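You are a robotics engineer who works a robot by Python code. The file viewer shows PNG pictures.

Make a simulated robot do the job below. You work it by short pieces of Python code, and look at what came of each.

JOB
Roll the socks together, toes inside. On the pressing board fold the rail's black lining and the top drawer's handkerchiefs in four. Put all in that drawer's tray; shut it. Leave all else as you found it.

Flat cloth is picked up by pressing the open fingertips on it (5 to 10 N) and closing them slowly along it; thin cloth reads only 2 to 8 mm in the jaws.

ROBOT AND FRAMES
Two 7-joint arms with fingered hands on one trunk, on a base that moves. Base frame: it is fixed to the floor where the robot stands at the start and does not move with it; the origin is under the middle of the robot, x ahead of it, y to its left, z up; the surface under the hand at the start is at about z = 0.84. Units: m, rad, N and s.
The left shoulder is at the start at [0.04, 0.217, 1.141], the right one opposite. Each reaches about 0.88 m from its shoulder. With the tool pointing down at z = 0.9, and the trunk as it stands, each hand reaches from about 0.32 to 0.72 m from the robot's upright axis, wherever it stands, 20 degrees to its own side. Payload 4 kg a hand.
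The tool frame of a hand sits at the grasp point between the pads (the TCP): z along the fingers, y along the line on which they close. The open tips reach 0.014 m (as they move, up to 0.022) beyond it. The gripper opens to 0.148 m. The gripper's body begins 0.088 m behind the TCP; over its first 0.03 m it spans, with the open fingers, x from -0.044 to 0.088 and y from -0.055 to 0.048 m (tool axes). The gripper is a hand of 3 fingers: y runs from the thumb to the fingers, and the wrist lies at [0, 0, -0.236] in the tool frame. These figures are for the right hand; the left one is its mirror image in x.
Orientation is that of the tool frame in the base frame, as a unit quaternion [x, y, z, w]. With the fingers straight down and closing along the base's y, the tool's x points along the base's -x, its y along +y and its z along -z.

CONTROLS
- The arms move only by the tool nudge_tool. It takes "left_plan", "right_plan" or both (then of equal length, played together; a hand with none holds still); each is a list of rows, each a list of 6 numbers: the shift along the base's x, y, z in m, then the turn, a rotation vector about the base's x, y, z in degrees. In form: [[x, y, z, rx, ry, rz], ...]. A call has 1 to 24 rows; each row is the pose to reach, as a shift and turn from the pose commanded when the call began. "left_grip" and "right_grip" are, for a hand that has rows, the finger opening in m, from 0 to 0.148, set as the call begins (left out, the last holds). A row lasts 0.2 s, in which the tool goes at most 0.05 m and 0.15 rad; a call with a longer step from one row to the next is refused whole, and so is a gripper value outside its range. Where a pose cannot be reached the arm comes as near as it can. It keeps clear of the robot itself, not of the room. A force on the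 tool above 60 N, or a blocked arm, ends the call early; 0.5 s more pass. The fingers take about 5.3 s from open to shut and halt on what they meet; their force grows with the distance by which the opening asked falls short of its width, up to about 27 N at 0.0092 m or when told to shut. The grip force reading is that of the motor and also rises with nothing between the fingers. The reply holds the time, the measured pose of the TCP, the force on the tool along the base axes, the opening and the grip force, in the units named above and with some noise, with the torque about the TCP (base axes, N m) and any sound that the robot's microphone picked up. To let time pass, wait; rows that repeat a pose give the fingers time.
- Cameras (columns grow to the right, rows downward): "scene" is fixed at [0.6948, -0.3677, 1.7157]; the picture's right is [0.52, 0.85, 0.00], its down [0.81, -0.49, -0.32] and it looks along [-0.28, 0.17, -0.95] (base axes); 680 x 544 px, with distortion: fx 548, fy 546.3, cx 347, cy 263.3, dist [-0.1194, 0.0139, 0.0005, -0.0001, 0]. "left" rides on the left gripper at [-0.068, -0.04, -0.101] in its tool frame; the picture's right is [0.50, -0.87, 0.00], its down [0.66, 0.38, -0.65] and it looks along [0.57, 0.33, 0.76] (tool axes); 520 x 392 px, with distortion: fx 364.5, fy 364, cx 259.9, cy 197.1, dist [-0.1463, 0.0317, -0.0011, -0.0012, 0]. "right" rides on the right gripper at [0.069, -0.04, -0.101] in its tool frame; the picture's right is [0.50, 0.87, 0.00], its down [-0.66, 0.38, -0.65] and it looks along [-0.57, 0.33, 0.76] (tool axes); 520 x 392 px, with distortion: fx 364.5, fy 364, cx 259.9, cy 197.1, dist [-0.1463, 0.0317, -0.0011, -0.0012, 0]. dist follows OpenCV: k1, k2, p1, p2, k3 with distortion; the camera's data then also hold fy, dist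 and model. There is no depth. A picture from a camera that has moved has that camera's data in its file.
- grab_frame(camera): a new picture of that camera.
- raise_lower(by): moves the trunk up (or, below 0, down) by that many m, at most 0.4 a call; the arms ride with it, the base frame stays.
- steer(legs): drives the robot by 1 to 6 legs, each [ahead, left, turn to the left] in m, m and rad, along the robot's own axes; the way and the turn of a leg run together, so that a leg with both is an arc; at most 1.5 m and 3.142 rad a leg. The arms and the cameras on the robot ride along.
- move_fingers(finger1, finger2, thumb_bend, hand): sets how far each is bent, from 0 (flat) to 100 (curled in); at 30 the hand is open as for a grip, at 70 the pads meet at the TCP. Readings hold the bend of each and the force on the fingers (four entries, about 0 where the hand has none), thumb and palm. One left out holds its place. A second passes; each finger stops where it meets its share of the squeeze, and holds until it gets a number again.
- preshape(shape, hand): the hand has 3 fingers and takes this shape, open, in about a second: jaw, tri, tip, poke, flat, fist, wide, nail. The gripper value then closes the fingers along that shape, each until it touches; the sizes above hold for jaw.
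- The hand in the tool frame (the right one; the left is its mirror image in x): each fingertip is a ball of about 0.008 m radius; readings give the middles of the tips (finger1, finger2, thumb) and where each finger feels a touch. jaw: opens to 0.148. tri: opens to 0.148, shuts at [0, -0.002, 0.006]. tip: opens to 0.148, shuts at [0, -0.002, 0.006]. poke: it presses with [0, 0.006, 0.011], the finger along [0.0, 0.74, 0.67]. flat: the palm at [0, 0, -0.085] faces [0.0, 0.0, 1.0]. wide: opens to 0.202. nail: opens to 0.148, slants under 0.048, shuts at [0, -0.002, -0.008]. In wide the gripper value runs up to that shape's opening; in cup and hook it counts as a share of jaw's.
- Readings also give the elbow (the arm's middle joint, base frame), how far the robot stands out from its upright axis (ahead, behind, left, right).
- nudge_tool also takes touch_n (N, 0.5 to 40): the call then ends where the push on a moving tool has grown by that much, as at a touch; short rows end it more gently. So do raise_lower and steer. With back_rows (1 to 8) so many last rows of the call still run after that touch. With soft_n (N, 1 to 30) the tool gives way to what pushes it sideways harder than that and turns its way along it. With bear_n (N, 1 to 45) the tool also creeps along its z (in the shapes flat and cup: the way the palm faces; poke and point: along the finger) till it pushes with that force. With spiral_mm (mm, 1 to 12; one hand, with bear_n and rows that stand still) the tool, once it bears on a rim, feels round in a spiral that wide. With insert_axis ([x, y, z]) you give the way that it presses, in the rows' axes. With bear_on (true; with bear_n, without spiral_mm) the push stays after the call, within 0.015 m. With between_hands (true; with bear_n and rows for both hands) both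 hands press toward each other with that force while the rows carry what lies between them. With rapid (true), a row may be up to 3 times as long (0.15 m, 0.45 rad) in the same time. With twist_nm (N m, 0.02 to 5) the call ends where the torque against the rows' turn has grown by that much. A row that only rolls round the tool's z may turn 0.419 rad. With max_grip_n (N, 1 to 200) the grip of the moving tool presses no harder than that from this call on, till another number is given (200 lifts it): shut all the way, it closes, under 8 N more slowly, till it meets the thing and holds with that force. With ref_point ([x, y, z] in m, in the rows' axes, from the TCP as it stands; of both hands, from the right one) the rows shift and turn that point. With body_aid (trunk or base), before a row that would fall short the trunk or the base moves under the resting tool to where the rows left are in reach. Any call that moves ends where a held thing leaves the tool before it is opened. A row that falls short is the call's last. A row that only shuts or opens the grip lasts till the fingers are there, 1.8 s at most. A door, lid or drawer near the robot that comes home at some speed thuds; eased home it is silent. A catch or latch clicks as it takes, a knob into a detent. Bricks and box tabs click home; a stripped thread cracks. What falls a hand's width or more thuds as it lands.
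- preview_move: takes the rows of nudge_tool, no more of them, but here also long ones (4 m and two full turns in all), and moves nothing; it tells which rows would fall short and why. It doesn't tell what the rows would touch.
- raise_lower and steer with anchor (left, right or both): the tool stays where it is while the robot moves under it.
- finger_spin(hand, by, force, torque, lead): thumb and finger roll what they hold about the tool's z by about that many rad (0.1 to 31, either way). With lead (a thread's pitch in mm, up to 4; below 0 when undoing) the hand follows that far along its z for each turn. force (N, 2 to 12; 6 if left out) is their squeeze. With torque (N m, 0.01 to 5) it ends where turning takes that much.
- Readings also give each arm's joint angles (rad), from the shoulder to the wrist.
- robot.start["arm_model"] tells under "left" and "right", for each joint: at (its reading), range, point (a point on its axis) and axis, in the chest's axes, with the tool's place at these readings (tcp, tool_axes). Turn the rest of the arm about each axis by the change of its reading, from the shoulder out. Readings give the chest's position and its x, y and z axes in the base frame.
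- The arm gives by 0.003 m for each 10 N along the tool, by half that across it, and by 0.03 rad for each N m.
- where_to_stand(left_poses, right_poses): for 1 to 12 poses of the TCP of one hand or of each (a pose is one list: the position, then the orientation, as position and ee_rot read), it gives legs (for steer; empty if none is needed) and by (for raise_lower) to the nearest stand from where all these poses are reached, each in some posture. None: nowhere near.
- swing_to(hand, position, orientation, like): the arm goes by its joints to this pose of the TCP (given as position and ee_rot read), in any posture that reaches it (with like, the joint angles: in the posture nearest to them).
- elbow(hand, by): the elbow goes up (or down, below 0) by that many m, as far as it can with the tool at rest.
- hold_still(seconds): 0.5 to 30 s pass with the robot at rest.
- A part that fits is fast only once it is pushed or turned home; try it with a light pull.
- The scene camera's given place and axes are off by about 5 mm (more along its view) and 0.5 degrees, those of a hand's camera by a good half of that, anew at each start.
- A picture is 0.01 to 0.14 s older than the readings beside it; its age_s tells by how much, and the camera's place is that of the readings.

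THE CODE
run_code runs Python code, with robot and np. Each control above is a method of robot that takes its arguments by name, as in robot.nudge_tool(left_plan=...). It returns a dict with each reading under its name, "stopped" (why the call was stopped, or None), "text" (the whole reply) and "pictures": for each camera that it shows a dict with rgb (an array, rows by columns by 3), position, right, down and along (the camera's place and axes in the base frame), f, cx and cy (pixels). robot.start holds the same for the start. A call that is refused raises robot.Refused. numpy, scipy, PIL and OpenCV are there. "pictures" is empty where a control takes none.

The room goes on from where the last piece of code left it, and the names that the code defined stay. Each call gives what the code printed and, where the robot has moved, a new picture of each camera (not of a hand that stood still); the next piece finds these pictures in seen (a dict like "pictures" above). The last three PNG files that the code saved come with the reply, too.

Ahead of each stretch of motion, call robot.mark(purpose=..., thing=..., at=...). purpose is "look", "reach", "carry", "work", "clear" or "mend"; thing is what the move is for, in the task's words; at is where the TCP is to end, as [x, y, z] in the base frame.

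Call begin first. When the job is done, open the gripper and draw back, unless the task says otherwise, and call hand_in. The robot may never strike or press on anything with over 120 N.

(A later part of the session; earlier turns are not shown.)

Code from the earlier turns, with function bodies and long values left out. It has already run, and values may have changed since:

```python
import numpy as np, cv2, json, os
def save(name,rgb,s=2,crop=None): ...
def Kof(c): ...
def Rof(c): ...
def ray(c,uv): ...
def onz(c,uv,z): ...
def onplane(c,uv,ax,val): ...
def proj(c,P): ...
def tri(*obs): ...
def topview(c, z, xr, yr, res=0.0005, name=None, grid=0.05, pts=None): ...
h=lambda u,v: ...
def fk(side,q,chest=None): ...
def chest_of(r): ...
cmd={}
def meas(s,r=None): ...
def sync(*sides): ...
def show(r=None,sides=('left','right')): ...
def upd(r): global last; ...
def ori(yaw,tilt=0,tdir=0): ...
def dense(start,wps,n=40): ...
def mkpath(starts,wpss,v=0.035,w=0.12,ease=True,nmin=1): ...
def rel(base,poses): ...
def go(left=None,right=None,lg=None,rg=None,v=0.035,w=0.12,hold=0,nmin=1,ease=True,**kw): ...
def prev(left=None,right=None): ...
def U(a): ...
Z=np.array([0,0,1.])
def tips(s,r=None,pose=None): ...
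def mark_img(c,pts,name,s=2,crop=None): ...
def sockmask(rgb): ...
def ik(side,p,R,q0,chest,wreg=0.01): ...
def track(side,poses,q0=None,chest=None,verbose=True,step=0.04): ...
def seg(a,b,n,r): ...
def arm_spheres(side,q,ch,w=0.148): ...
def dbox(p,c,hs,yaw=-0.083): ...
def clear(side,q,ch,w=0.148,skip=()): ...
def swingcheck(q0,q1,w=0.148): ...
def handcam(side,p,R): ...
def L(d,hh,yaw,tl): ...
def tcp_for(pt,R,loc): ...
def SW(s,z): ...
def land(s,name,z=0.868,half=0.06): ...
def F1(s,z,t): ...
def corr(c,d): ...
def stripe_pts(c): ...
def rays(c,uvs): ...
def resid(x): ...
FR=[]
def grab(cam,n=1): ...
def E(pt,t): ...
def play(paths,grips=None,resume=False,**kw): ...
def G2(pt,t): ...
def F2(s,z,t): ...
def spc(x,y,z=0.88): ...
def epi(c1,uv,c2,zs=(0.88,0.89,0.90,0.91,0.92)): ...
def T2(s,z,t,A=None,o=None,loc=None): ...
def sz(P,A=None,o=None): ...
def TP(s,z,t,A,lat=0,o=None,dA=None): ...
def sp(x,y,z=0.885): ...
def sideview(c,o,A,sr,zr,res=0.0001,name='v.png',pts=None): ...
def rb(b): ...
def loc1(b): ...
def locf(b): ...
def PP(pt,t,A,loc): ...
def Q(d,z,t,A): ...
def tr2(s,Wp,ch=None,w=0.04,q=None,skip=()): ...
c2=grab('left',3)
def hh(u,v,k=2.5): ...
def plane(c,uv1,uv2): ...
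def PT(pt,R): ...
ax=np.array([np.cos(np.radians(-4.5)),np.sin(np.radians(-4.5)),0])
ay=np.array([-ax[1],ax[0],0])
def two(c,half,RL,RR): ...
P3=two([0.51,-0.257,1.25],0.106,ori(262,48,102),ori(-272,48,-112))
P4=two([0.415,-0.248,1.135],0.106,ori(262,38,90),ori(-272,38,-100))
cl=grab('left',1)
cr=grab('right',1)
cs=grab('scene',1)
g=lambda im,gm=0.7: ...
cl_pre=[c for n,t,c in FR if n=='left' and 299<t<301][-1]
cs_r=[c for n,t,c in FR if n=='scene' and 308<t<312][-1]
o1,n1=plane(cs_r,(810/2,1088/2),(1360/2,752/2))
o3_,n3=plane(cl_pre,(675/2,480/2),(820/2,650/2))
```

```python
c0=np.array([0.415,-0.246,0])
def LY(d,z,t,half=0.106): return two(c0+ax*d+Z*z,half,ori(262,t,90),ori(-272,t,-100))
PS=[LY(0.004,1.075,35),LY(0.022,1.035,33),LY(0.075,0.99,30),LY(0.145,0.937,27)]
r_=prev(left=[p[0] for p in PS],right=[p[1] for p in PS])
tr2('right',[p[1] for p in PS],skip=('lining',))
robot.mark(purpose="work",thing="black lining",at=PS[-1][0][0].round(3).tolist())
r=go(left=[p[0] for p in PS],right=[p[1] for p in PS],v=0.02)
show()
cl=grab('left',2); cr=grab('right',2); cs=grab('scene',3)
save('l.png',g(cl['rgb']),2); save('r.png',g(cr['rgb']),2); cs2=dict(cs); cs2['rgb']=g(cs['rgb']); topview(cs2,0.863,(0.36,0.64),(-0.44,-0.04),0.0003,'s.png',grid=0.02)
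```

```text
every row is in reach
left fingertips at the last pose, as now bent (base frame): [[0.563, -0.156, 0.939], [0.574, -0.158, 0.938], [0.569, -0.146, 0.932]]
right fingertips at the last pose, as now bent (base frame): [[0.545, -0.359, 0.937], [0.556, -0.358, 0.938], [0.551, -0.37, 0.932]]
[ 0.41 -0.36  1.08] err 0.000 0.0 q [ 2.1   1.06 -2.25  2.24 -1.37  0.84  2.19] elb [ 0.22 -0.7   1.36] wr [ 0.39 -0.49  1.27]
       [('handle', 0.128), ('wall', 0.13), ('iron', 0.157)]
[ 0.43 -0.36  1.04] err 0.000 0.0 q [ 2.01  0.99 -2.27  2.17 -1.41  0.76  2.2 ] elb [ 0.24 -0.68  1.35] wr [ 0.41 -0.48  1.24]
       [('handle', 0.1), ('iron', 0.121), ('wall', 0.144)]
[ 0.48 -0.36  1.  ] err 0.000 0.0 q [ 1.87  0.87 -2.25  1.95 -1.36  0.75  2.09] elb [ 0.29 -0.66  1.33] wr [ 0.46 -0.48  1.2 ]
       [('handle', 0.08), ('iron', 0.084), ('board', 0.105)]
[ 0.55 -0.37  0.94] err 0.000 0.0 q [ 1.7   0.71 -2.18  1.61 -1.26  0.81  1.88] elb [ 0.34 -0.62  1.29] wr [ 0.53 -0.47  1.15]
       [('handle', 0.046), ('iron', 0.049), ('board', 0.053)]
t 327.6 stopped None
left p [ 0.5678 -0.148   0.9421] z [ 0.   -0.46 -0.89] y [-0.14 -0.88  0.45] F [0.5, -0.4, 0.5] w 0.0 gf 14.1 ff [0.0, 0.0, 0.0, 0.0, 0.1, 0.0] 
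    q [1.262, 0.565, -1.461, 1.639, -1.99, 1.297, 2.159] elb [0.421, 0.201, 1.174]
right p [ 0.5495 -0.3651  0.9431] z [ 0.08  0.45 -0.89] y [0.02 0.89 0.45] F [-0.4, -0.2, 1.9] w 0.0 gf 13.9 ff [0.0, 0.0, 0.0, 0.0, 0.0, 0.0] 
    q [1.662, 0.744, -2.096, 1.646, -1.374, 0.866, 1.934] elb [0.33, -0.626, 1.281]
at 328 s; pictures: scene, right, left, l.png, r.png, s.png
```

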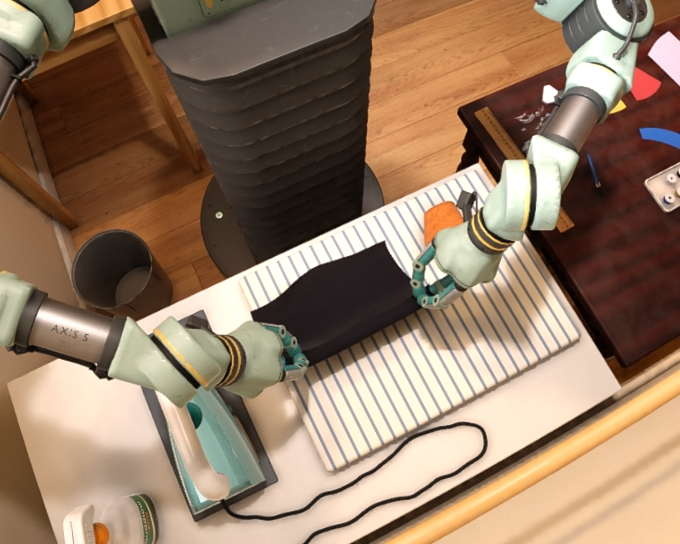

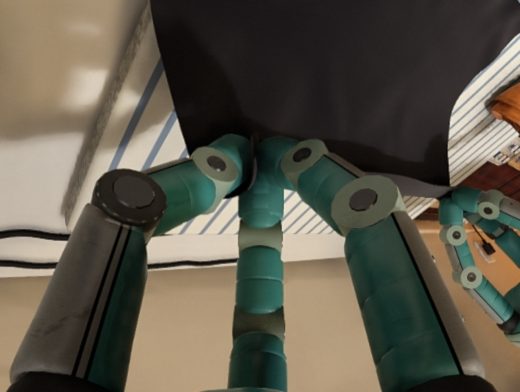

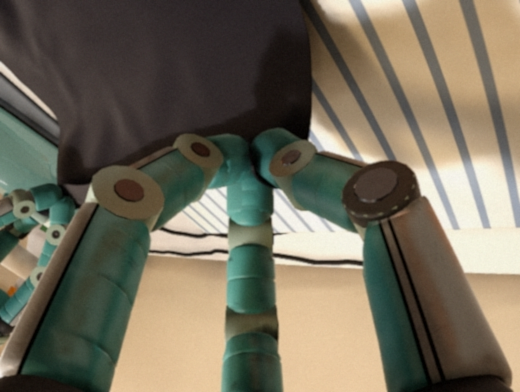

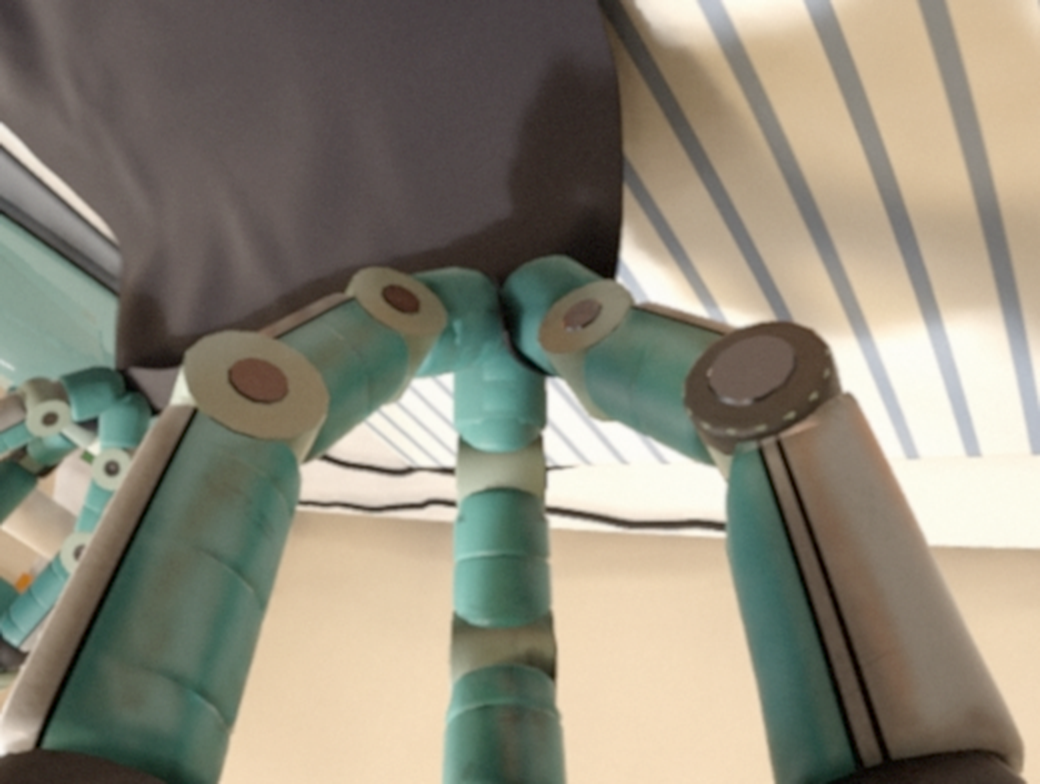

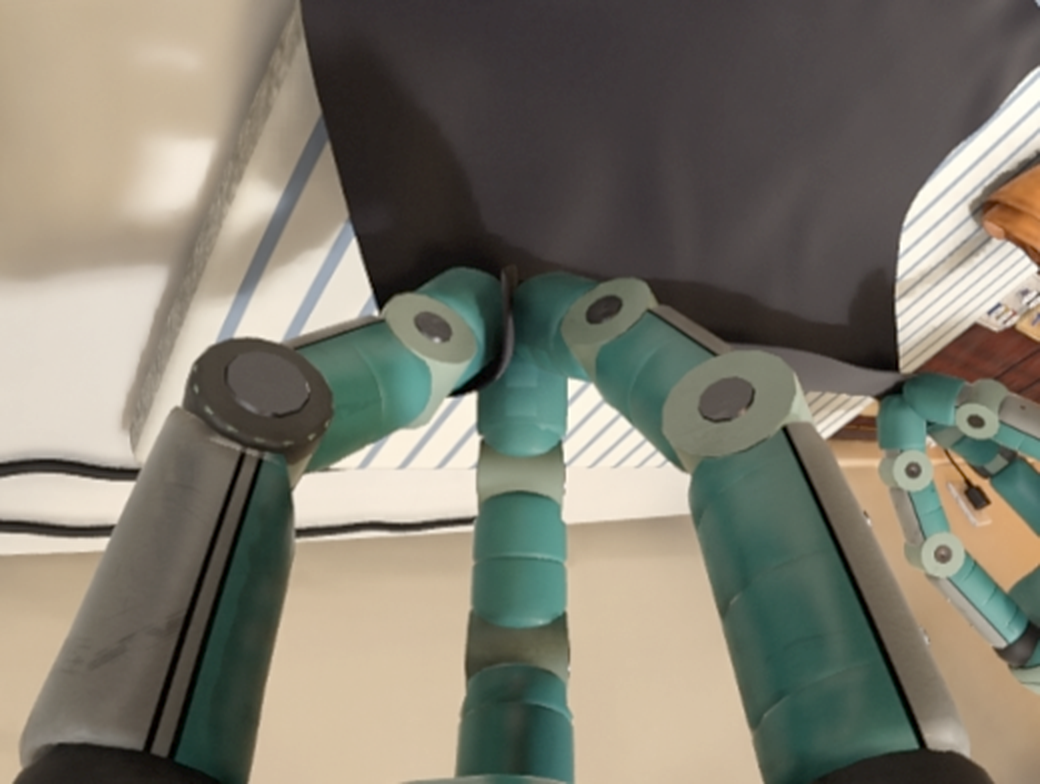

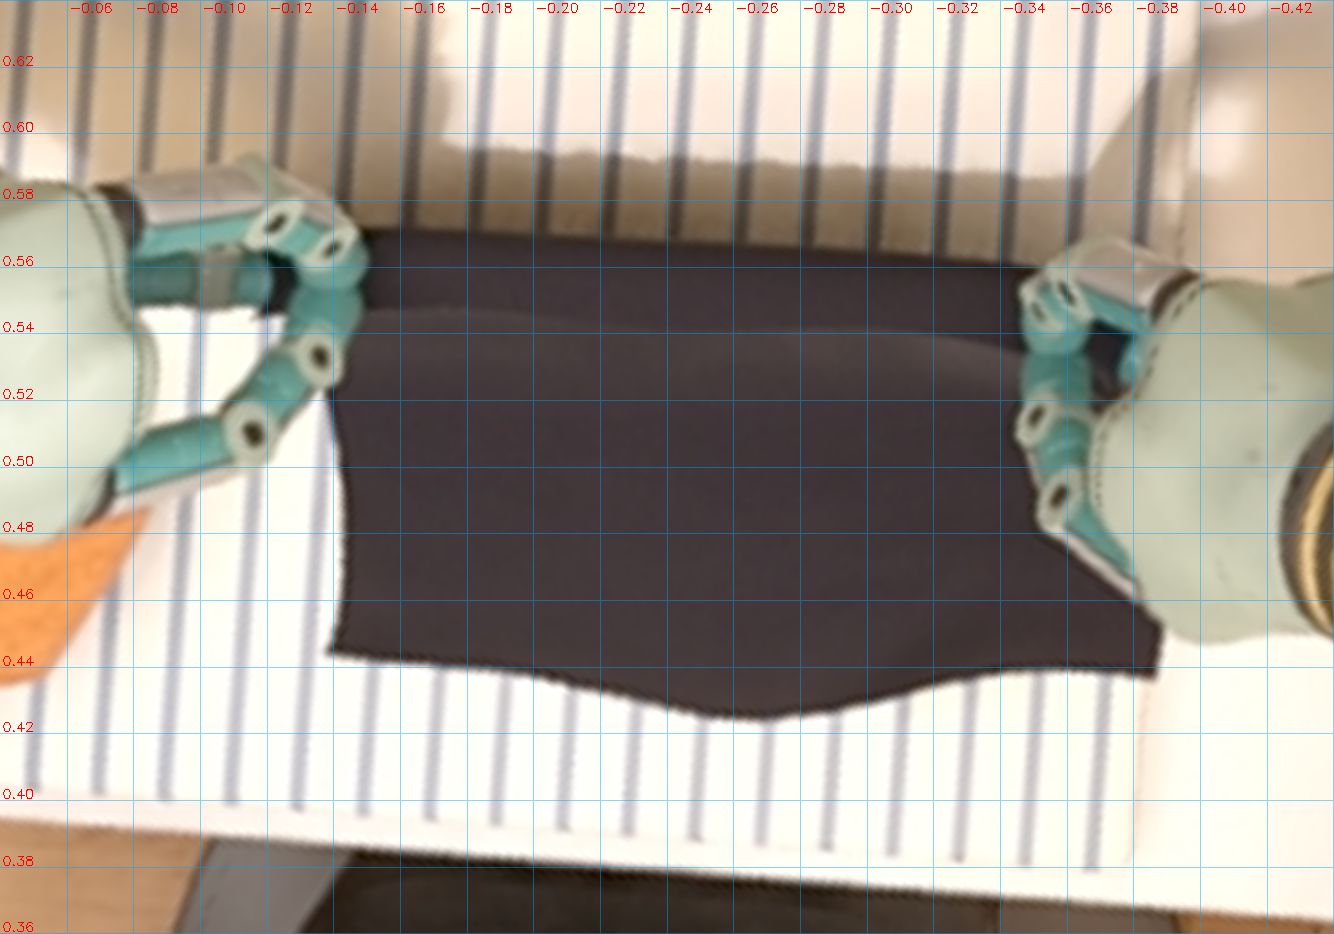

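```python
pl0=np.array([0.568,-0.151,0.937]); pr0=np.array([0.550,-0.3625,0.937])
pl1=np.array([0.459,-0.157,0.881]); pr1=np.array([0.450,-0.368,0.881])
def mix(u,z,t):
    a=pl0+(pl1-pl0)*u; b=pr0+(pr1-pr0)*u; a[2]=b[2]=z
    return PT(a,ori(264,t,90)),PT(b,ori(-270,t,-96))
PS=[mix(0.25,0.938,25),mix(0.62,0.922,22),mix(0.9,0.897,19),mix(1,0.881,18)]
r_=prev(left=[p[0] for p in PS],right=[p[1] for p in PS])
robot.mark(purpose="work",thing="black lining",at=PS[-1][0][0].round(3).tolist())
r=go(left=[p[0] for p in PS],right=[p[1] for p in PS],v=0.016)
show()
cl=grab('left',2); cr=grab('right',2); cs=grab('scene',3)
save('l.png',g(cl['rgb'],0.6),2); save('r.png',g(cr['rgb'],0.6),2); cs2=dict(cs); cs2['rgb']=g(cs['rgb'],0.55); topview(cs2,0.865,(0.38,0.60),(-0.43,-0.07),0.0003,'s.png',grid=0.02)
```

```text
every row is in reach
left fingertips at the last pose, as now bent (base frame): [[0.454, -0.162, 0.882], [0.465, -0.163, 0.881], [0.46, -0.151, 0.877]]
right fingertips at the last pose, as now bent (base frame): [[0.444, -0.364, 0.881], [0.455, -0.362, 0.882], [0.45, -0.376, 0.877]]
t 330.7 stopped None
left p [ 0.4593 -0.1544  0.8867] z [-0.   -0.31 -0.95] y [-0.1  -0.95  0.31] F [1.1, -1.3, 0.8] w 0.0 gf 14.3 ff [0.0, 0.0, 0.1, 0.0, 0.0, 0.0] 
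    q [1.19, 0.543, -1.602, 1.969, -2.346, 1.388, 2.599] elb [0.415, 0.194, 1.147]
right p [ 0.4493 -0.3693  0.8875] z [ 0.03  0.31 -0.95] y [-0.    0.95  0.31] F [0.2, 0.5, 1.8] w 0.0 gf 14.2 ff [0.0, 0.0, 0.1, 0.1, 0.0, 0.0] 
    q [1.618, 0.801, -2.194, 1.976, -1.871, 0.843, 2.403] elb [0.314, -0.642, 1.265]
at 334 s; pictures: scene, right, left, l.png, r.png, s.png
```

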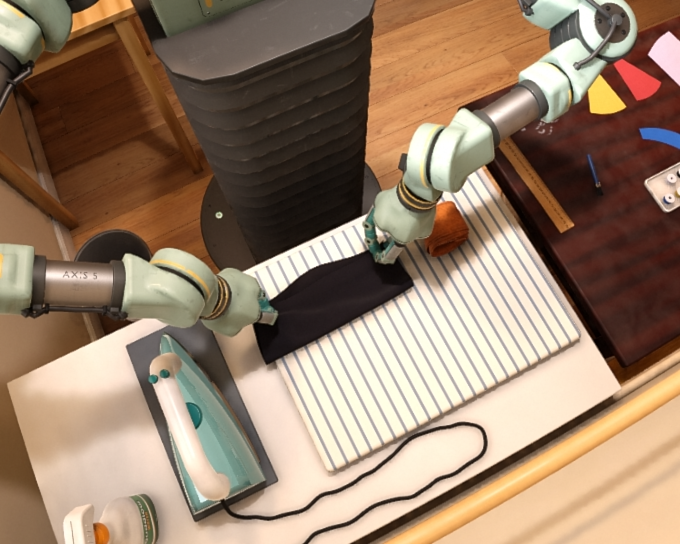

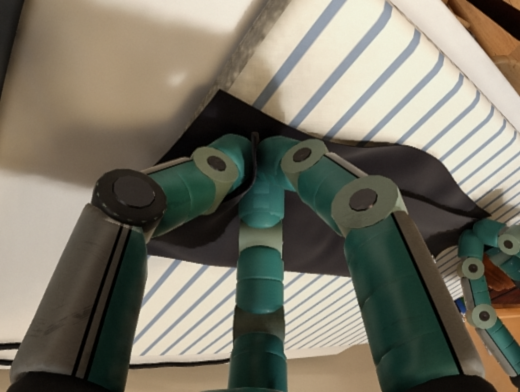

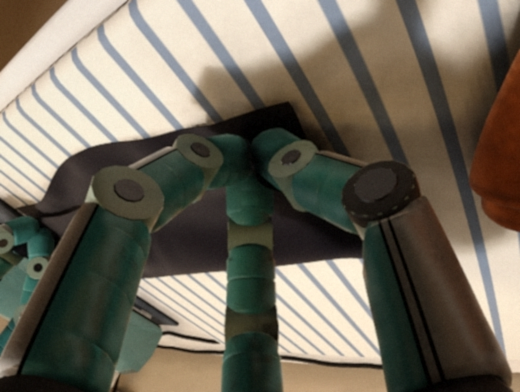

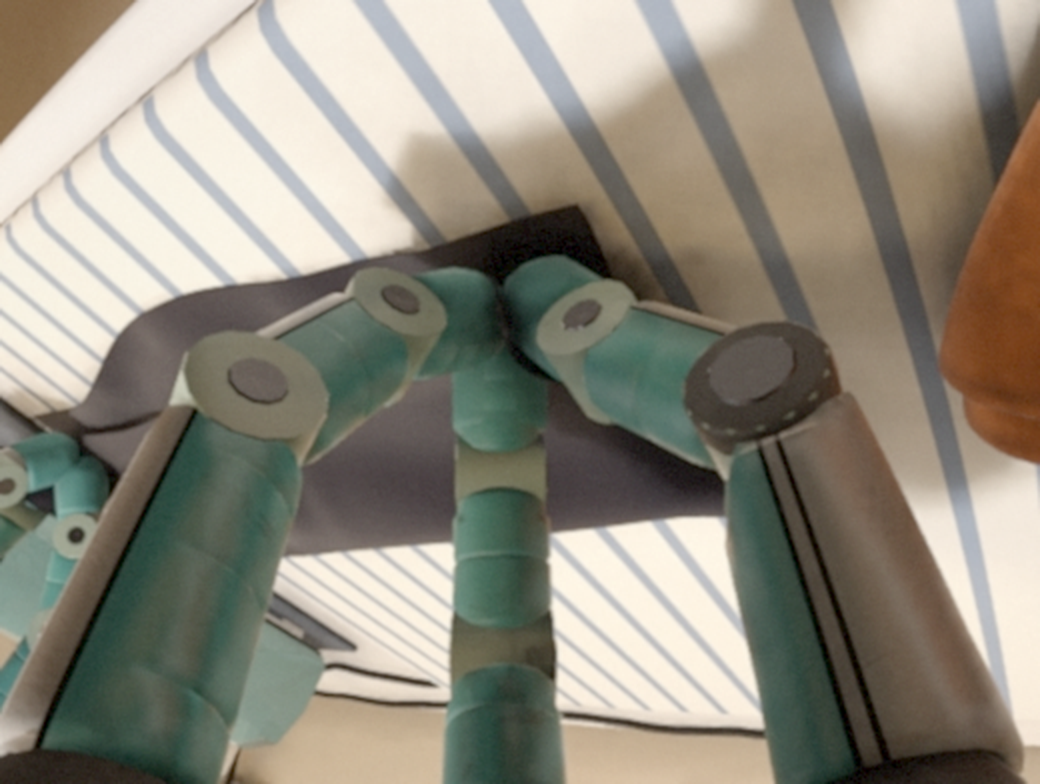

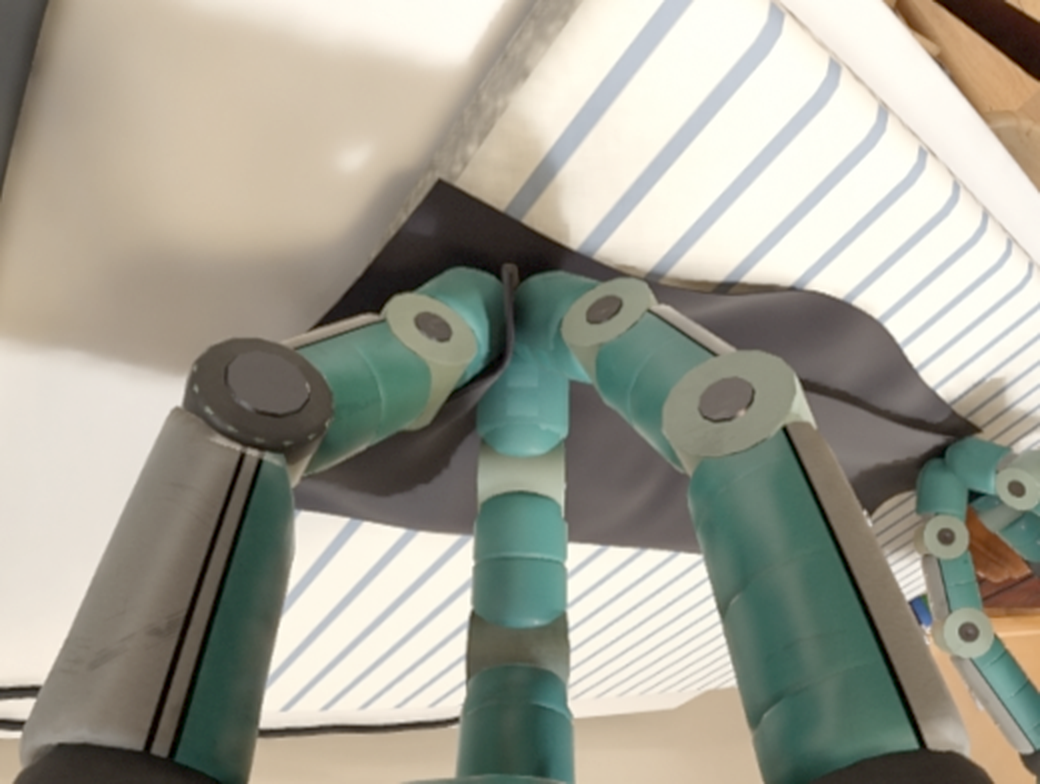

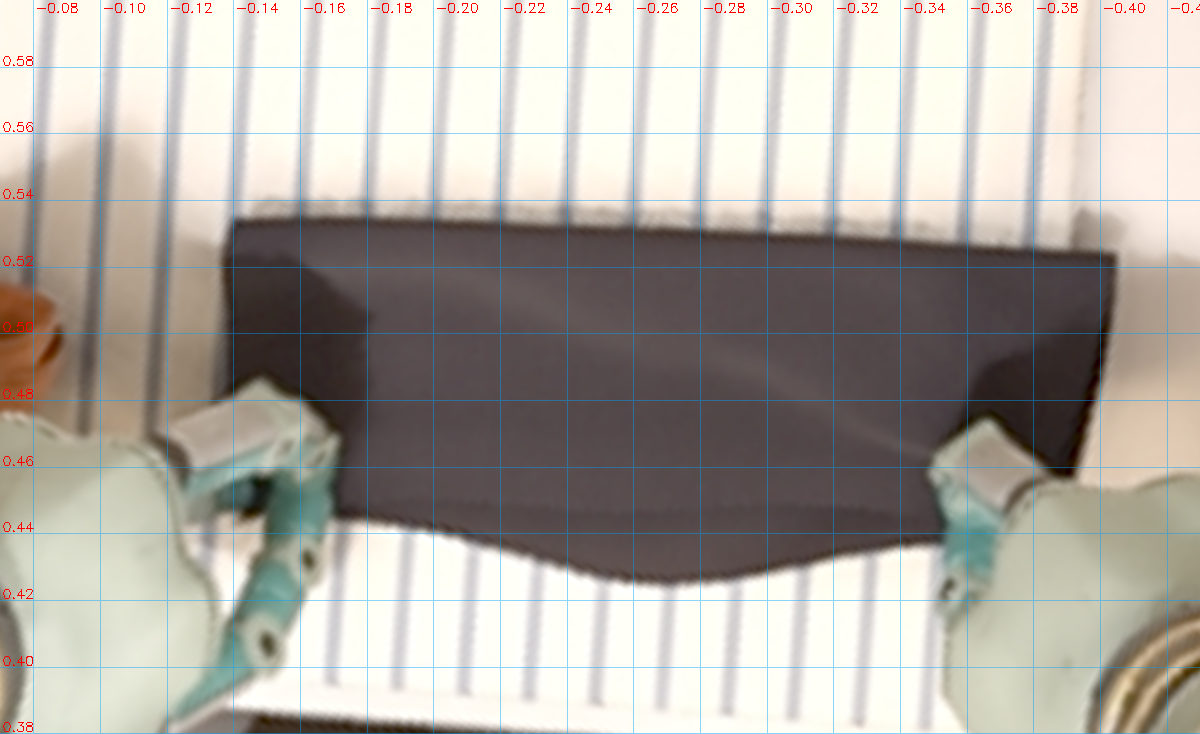

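```python
RLf=ori(264,18,90); RRf=ori(-270,18,-96)
a=pl1-ax*0.005; b=pr1-ax*0.004
robot.mark(purpose="clear",thing="black lining",at=[0.44,-0.12,0.92])
r=go(left=[PT(a,RLf)],right=[PT(b,RRf)])
r=go(left=[cmd['left']],right=[cmd['right']],lg=0.022,rg=0.022,resume=True)
cr0=grab('right',1); save('r0.png',g(cr0['rgb'],0.6),2)
r=go(left=[PT(a+ay*0.014+Z*0.006,RLf),PT(a+ay*0.026+Z*0.03,RLf),PT(np.array([0.45,-0.04,1.02]),ori(255,30,100))],
     right=[PT(b-ay*0.014+Z*0.006,RRf),PT(b-ay*0.028+Z*0.022,RRf),PT(np.array([0.475,-0.40,0.925]),RRf)],v=0.025,resume=True)
show()
cl=grab('left',2); cr=grab('right',2); cs=grab('scene',3)
save('r.png',g(cr['rgb'],0.6),2); cs2=dict(cs); cs2['rgb']=g(cs['rgb'],0.55); topview(cs2,0.865,(0.38,0.60),(-0.43,-0.07),0.0003,'s.png',grid=0.02)
```

```text
t 339.5 stopped None
left p [ 0.4495 -0.0356  1.0254] z [ 0.09 -0.49 -0.87] y [-0.28 -0.85  0.45] F [1.0, -0.4, 0.0] w 0.0223 gf 0.1 ff [0.0, 0.1, 0.0, 0.0, 0.0, 0.1] 
    q [1.328, 1.054, -1.414, 2.297, -2.011, 1.278, 2.26] elb [0.324, 0.342, 1.225]
right p [ 0.4742 -0.401   0.932 ] z [ 0.03  0.31 -0.95] y [-0.    0.95  0.31] F [-0.7, 0.0, 1.0] w 0.0238 gf 0.2 ff [0.1, 0.0, 0.1, 0.0, 0.0, 0.1] 
    q [1.679, 0.878, -2.107, 1.913, -1.728, 0.997, 2.15] elb [0.294, -0.659, 1.282]
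at 340 s; pictures: scene, right, left, r0.png, r.png, s.png
```

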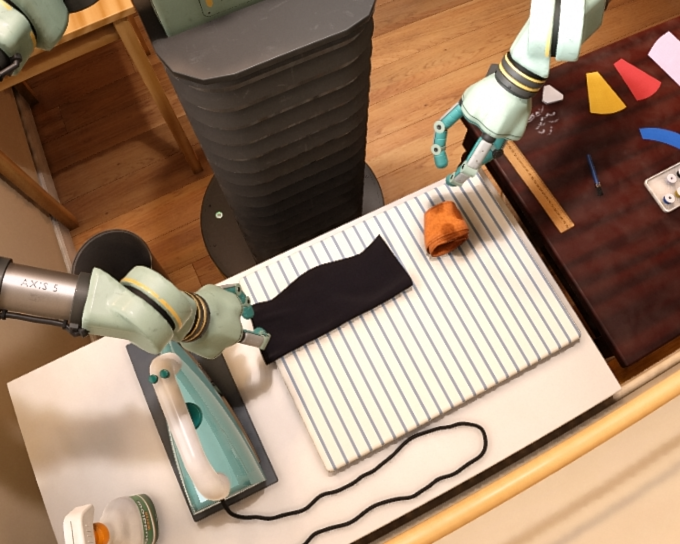

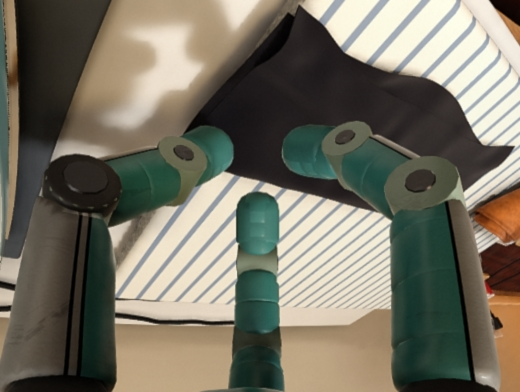

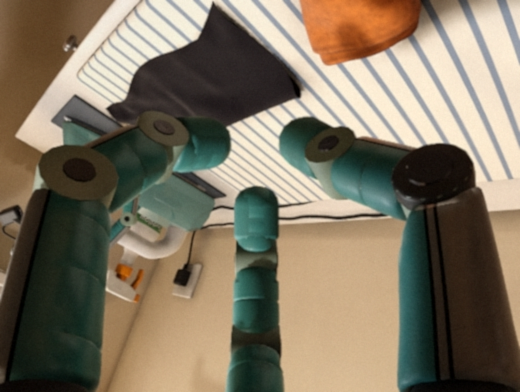

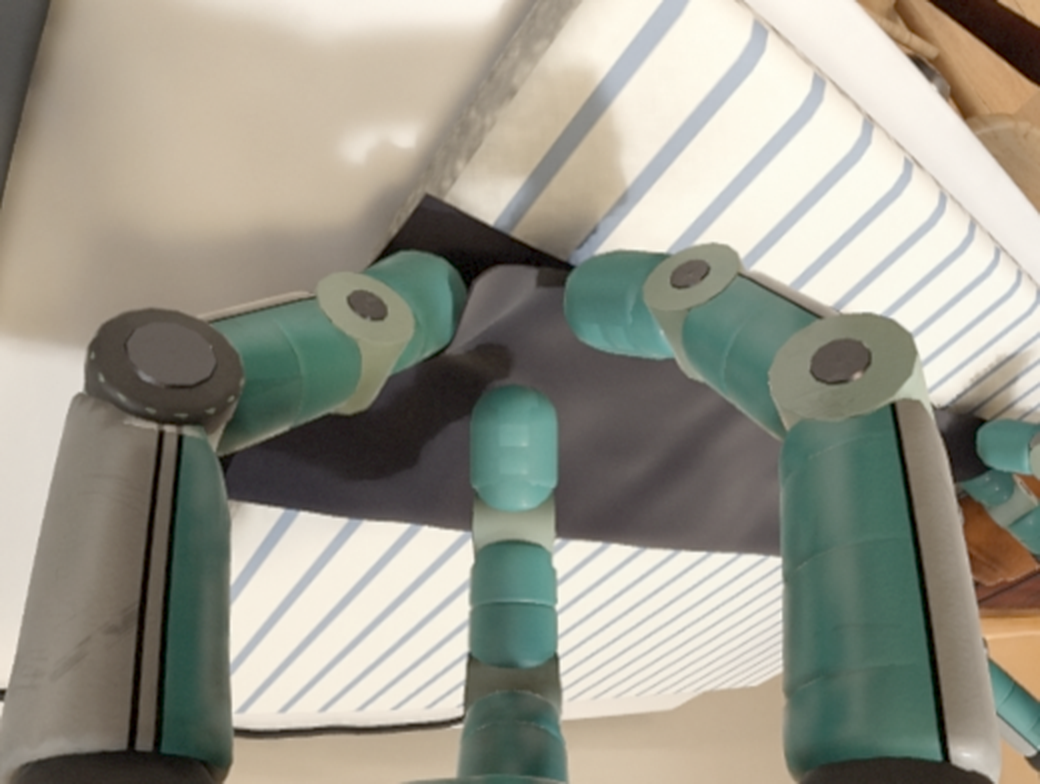

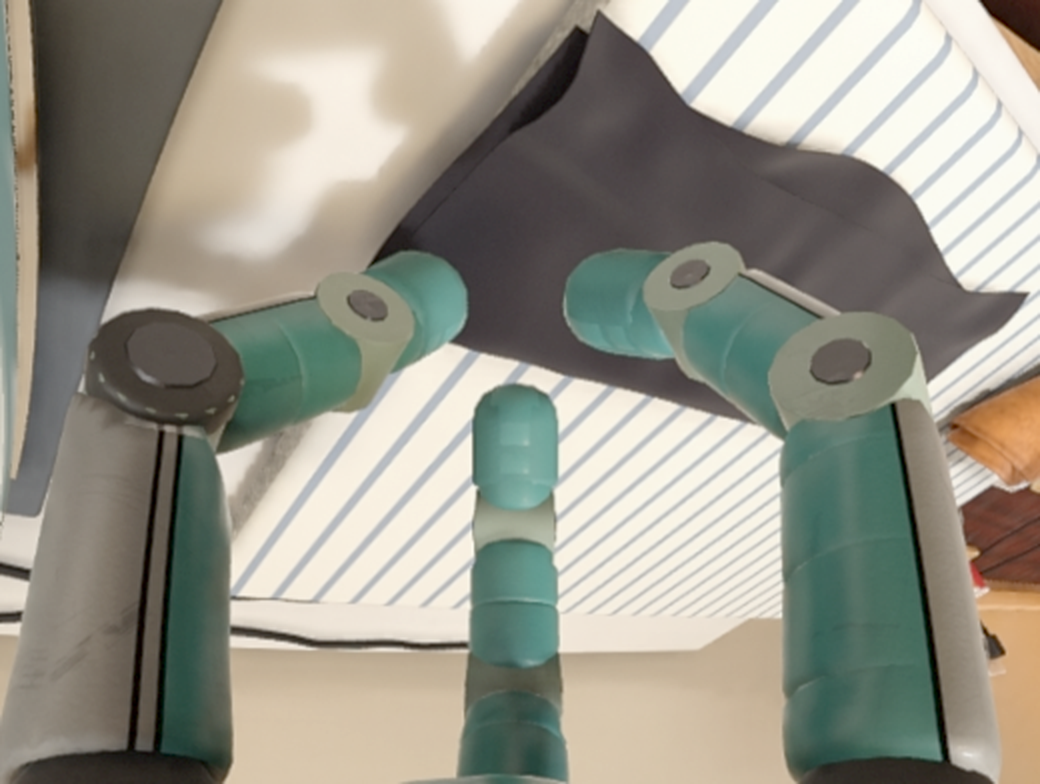

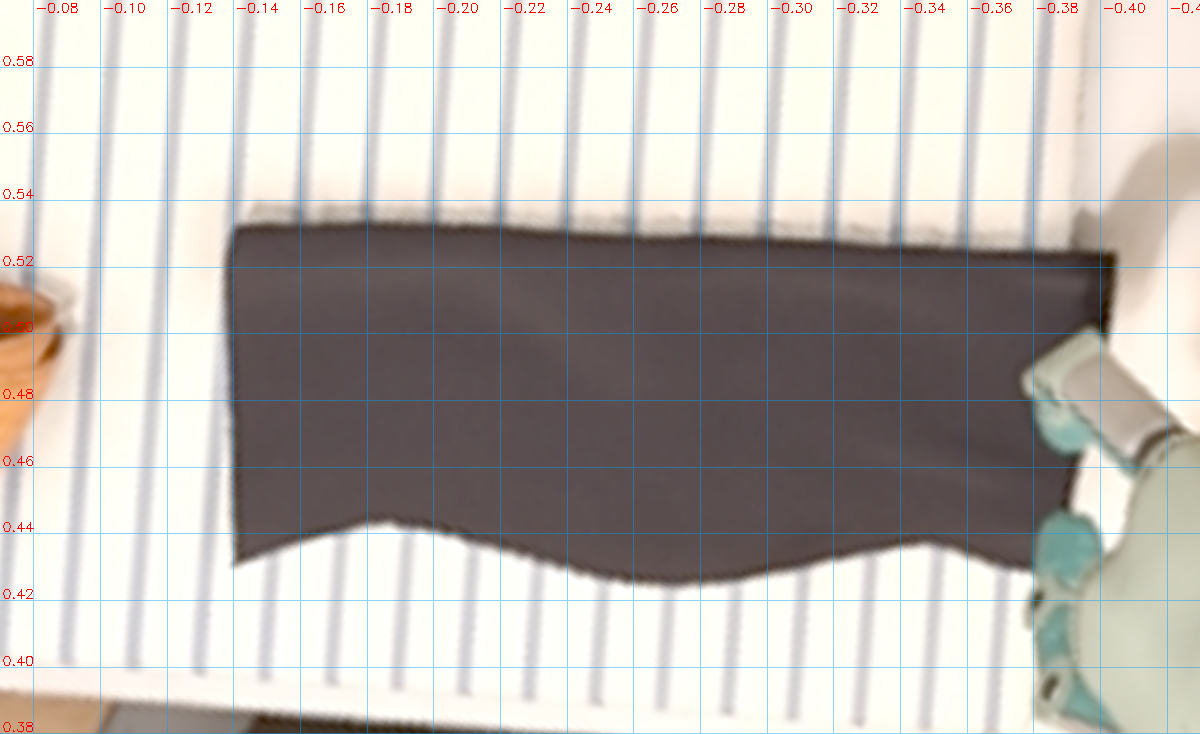

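```python
cr2=dict(cr); cr2['rgb']=g(cr['rgb'],0.5); topview(cr2,0.863,(0.41,0.55),(-0.43,-0.32),0.00014,'r.png',grid=0.01)
cl2=dict(cl); cl2['rgb']=g(cl['rgb'],0.5); topview(cl2,0.863,(0.41,0.55),(-0.28,-0.11),0.00016,'l.png',grid=0.01)
print(tips('right'))
```

```text
[[ 0.4573 -0.3897  0.9292]
 [ 0.4914 -0.3895  0.9299]
 [ 0.4752 -0.4168  0.9204]]
at 340 s; pictures: r.png, l.png
```

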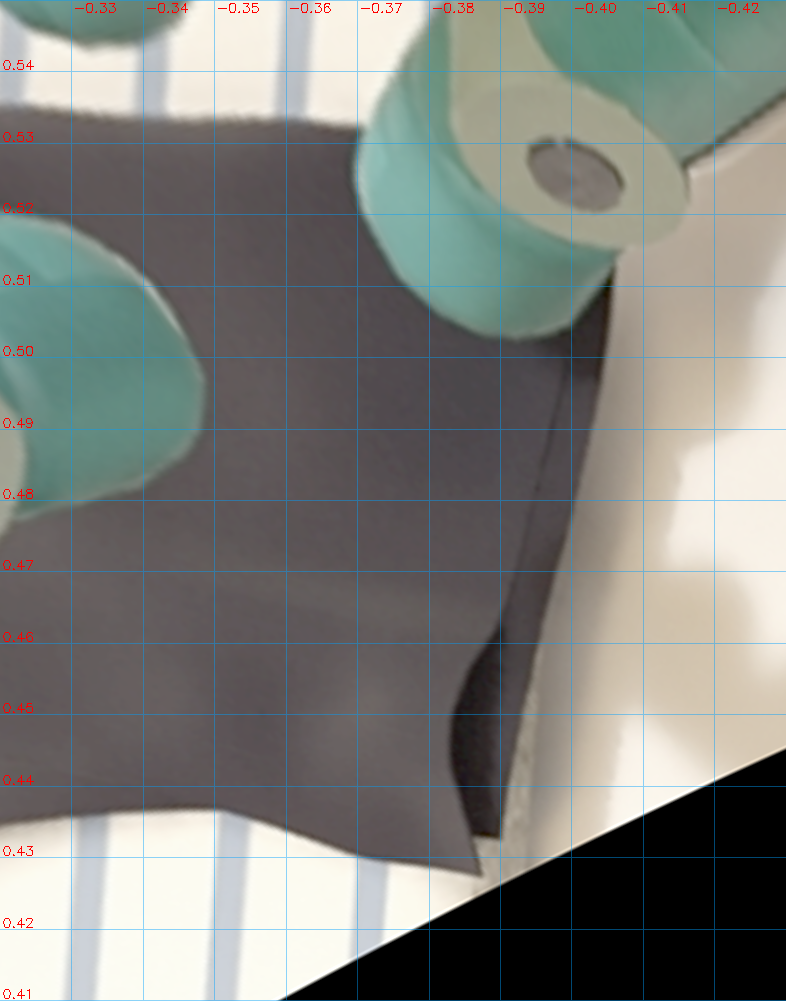

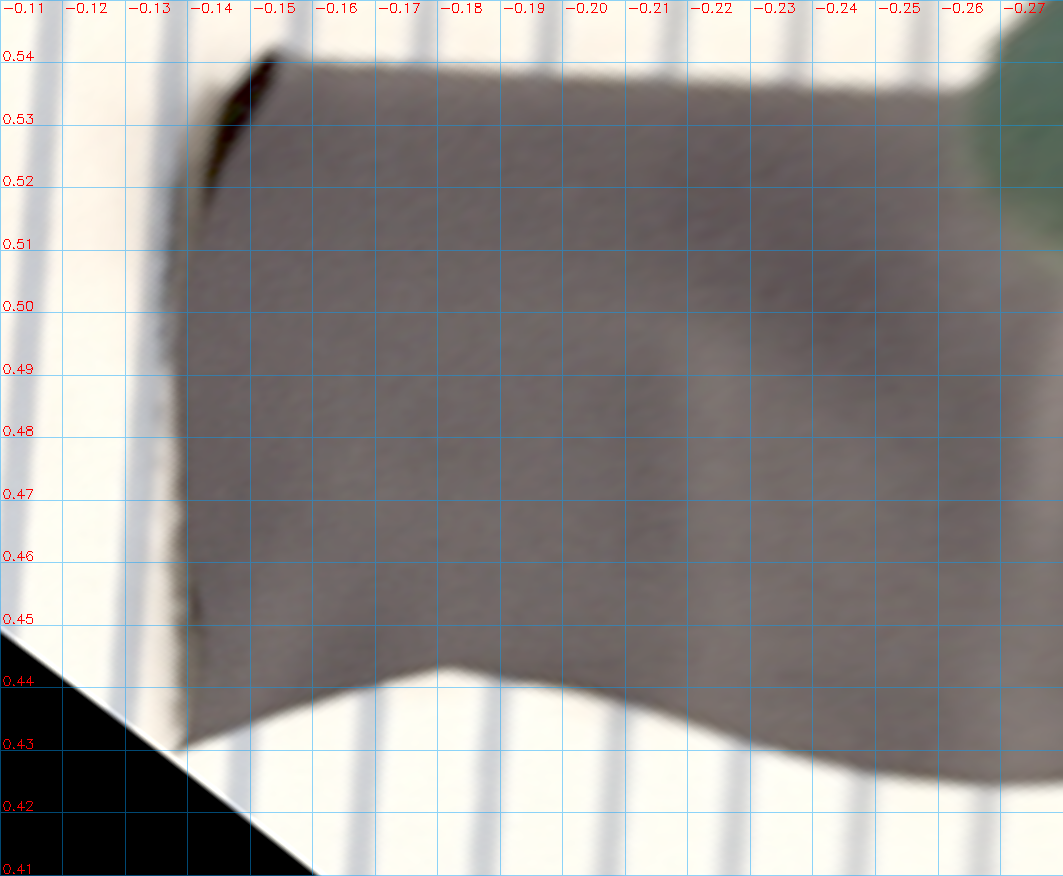

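```python
Re=ori(-274,20,-94)
C=np.array([0.478,-0.384,0.8662])
pl_=(np.array([0.40,0.17,1.03]),ori(235,22,100))
RLe=[PT([0.481,-0.15,0.885],ori(-272,24,88))]
tr2('right',[PT(C,Re),PT([0.48,-0.27,0.935],ori(-273,0,88)),RLe[0]],skip=('lining',)); tr2('left',[pl_])
r_=prev(left=[pl_]*3,right=[PT(C,Re),PT([0.48,-0.27,0.935],ori(-273,0,88)),RLe[0]])
robot.mark(purpose="reach",thing="black lining",at=C.tolist())
p0=cmd['left'][0]
r=go(right=[PT(C+[0,-0.004,0.025],Re),PT(C+[0,-0.001,0.006],Re)],left=[((p0+pl_[0])/2,ori(245,26,100)),pl_],rg=0.044,v=0.03,resume=True)
r=go(right=[PT(C,Re)],v=0.004,resume=True)
show(sides=('right',)); print(tips('right'))
cr=grab('right',2); save('r.png',g(cr['rgb'],0.55),2.5)
```

```text
[ 0.48 -0.39  0.87] err 0.000 0.0 q [ 1.51  0.81 -2.09  1.79 -1.71  0.87  2.2 ] elb [ 0.31 -0.64  1.24] wr [ 0.47 -0.47  1.09]
       [('board', -0.0), ('top', 0.005), ('iron', 0.015)]
[ 0.48 -0.27  0.94] err 0.000 0.0 q [ 1.74  0.35 -2.12  1.86 -1.89  1.24  2.66] elb [ 0.4  -0.5   1.31] wr [ 0.48 -0.27  1.18]
       [('board', 0.064), ('top', 0.083), ('iron', 0.15)]
[ 0.48 -0.15  0.89] err 0.000 0.0 q [ 1.62 -0.31 -2.26  1.28 -1.81  1.6   2.55] elb [ 0.41 -0.27  1.27] wr [ 0.48 -0.05  1.11]
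       [('socks', 0.007), ('board', 0.008), ('top', 0.027)]
[0.4  0.17 1.03] err 0.000 0.0 q [ 1.37  1.57 -1.44  2.22 -1.78  1.44  1.23] elb [0.16 0.42 1.27] wr [0.38 0.26 1.25]
       [('board', 0.177), ('top', 0.184), ('socks', 0.201)]
every row is in reach
left fingertips at the last pose, as now bent (base frame): [[0.383, 0.17, 1.024], [0.409, 0.152, 1.031], [0.412, 0.183, 1.02]]
right fingertips at the last pose, as now bent (base frame): [[0.464, -0.14, 0.882], [0.498, -0.141, 0.882], [0.48, -0.167, 0.894]]
t 343.5 stopped None
right p [ 0.4775 -0.3856  0.8732] z [ 0.02  0.34 -0.94] y [0.07 0.94 0.34] F [0.1, -1.7, 2.2] w 0.045 gf 0.1 ff [0.0, 0.1, 0.0, 0.1, 0.0, 0.0] 
    q [1.518, 0.817, -2.082, 1.81, -1.74, 0.89, 2.222] elb [0.309, -0.645, 1.241]
[[ 0.4524 -0.3676  0.8734]
 [ 0.5049 -0.3712  0.8718]
 [ 0.4757 -0.4118  0.8574]]
at 344 s; pictures: scene, right, left, r.png
```

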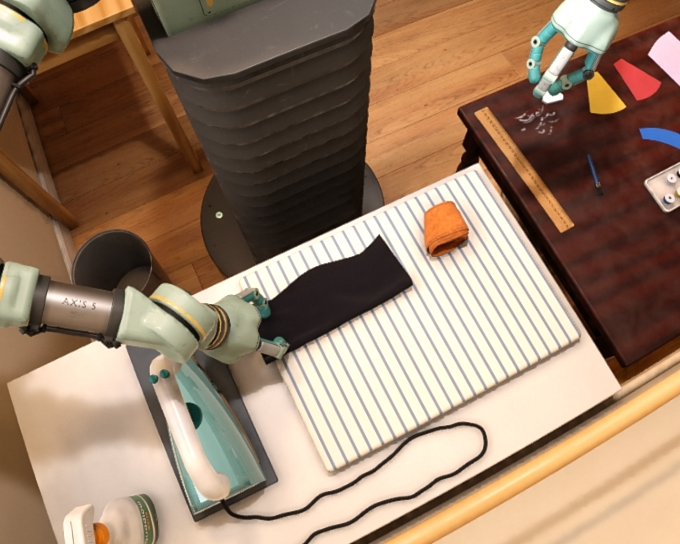

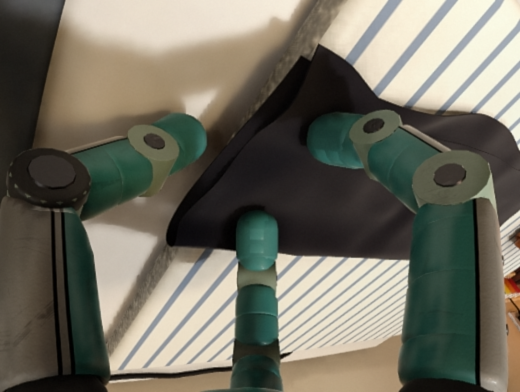

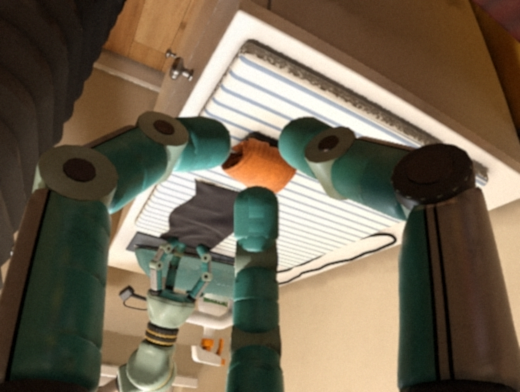

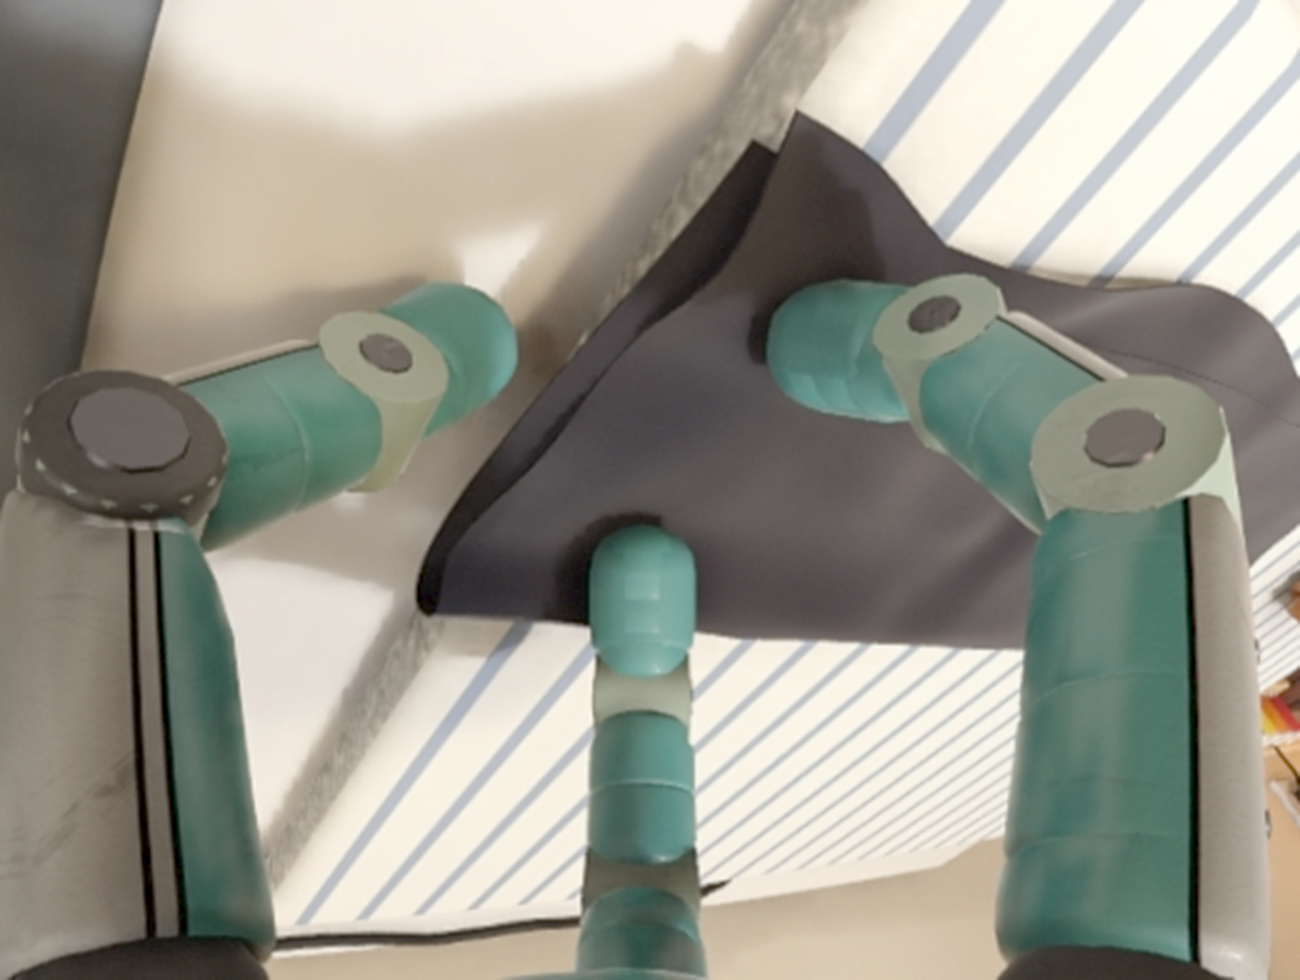

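```python
robot.mark(purpose="work",thing="black lining",at=[0.478,-0.381,0.878])
rows=[PT(C+[0,0.0004*i,0.0],Re) for i in range(1,4)]+[PT(C+[0,0.0012+0.0004*i,0.001*i],Re) for i in range(1,6)]
rows+= [rows[-1]]*3
r=play({'right':rows},{'right':0.0},resume=True)
show(sides=('right',)); print(tips('right'))
cr=grab('right',2); save('r.png',g(cr['rgb'],0.55),4,(110,20,410,290))
```

```text
t 348.5 stopped None
right p [ 0.4755 -0.3834  0.8775] z [ 0.02  0.34 -0.94] y [0.07 0.94 0.34] F [-2.9, -2.2, 3.5] w 0.0029 gf 14.9 ff [2.7, 0.0, 0.1, 0.0, 2.6, 0.0] 
    q [1.536, 0.812, -2.1, 1.815, -1.723, 0.883, 2.225] elb [0.311, -0.643, 1.246]
[[ 0.4693 -0.3755  0.8713]
 [ 0.4832 -0.3787  0.8738]
 [ 0.4747 -0.3909  0.8698]]
at 349 s; pictures: scene, right, r.png
```

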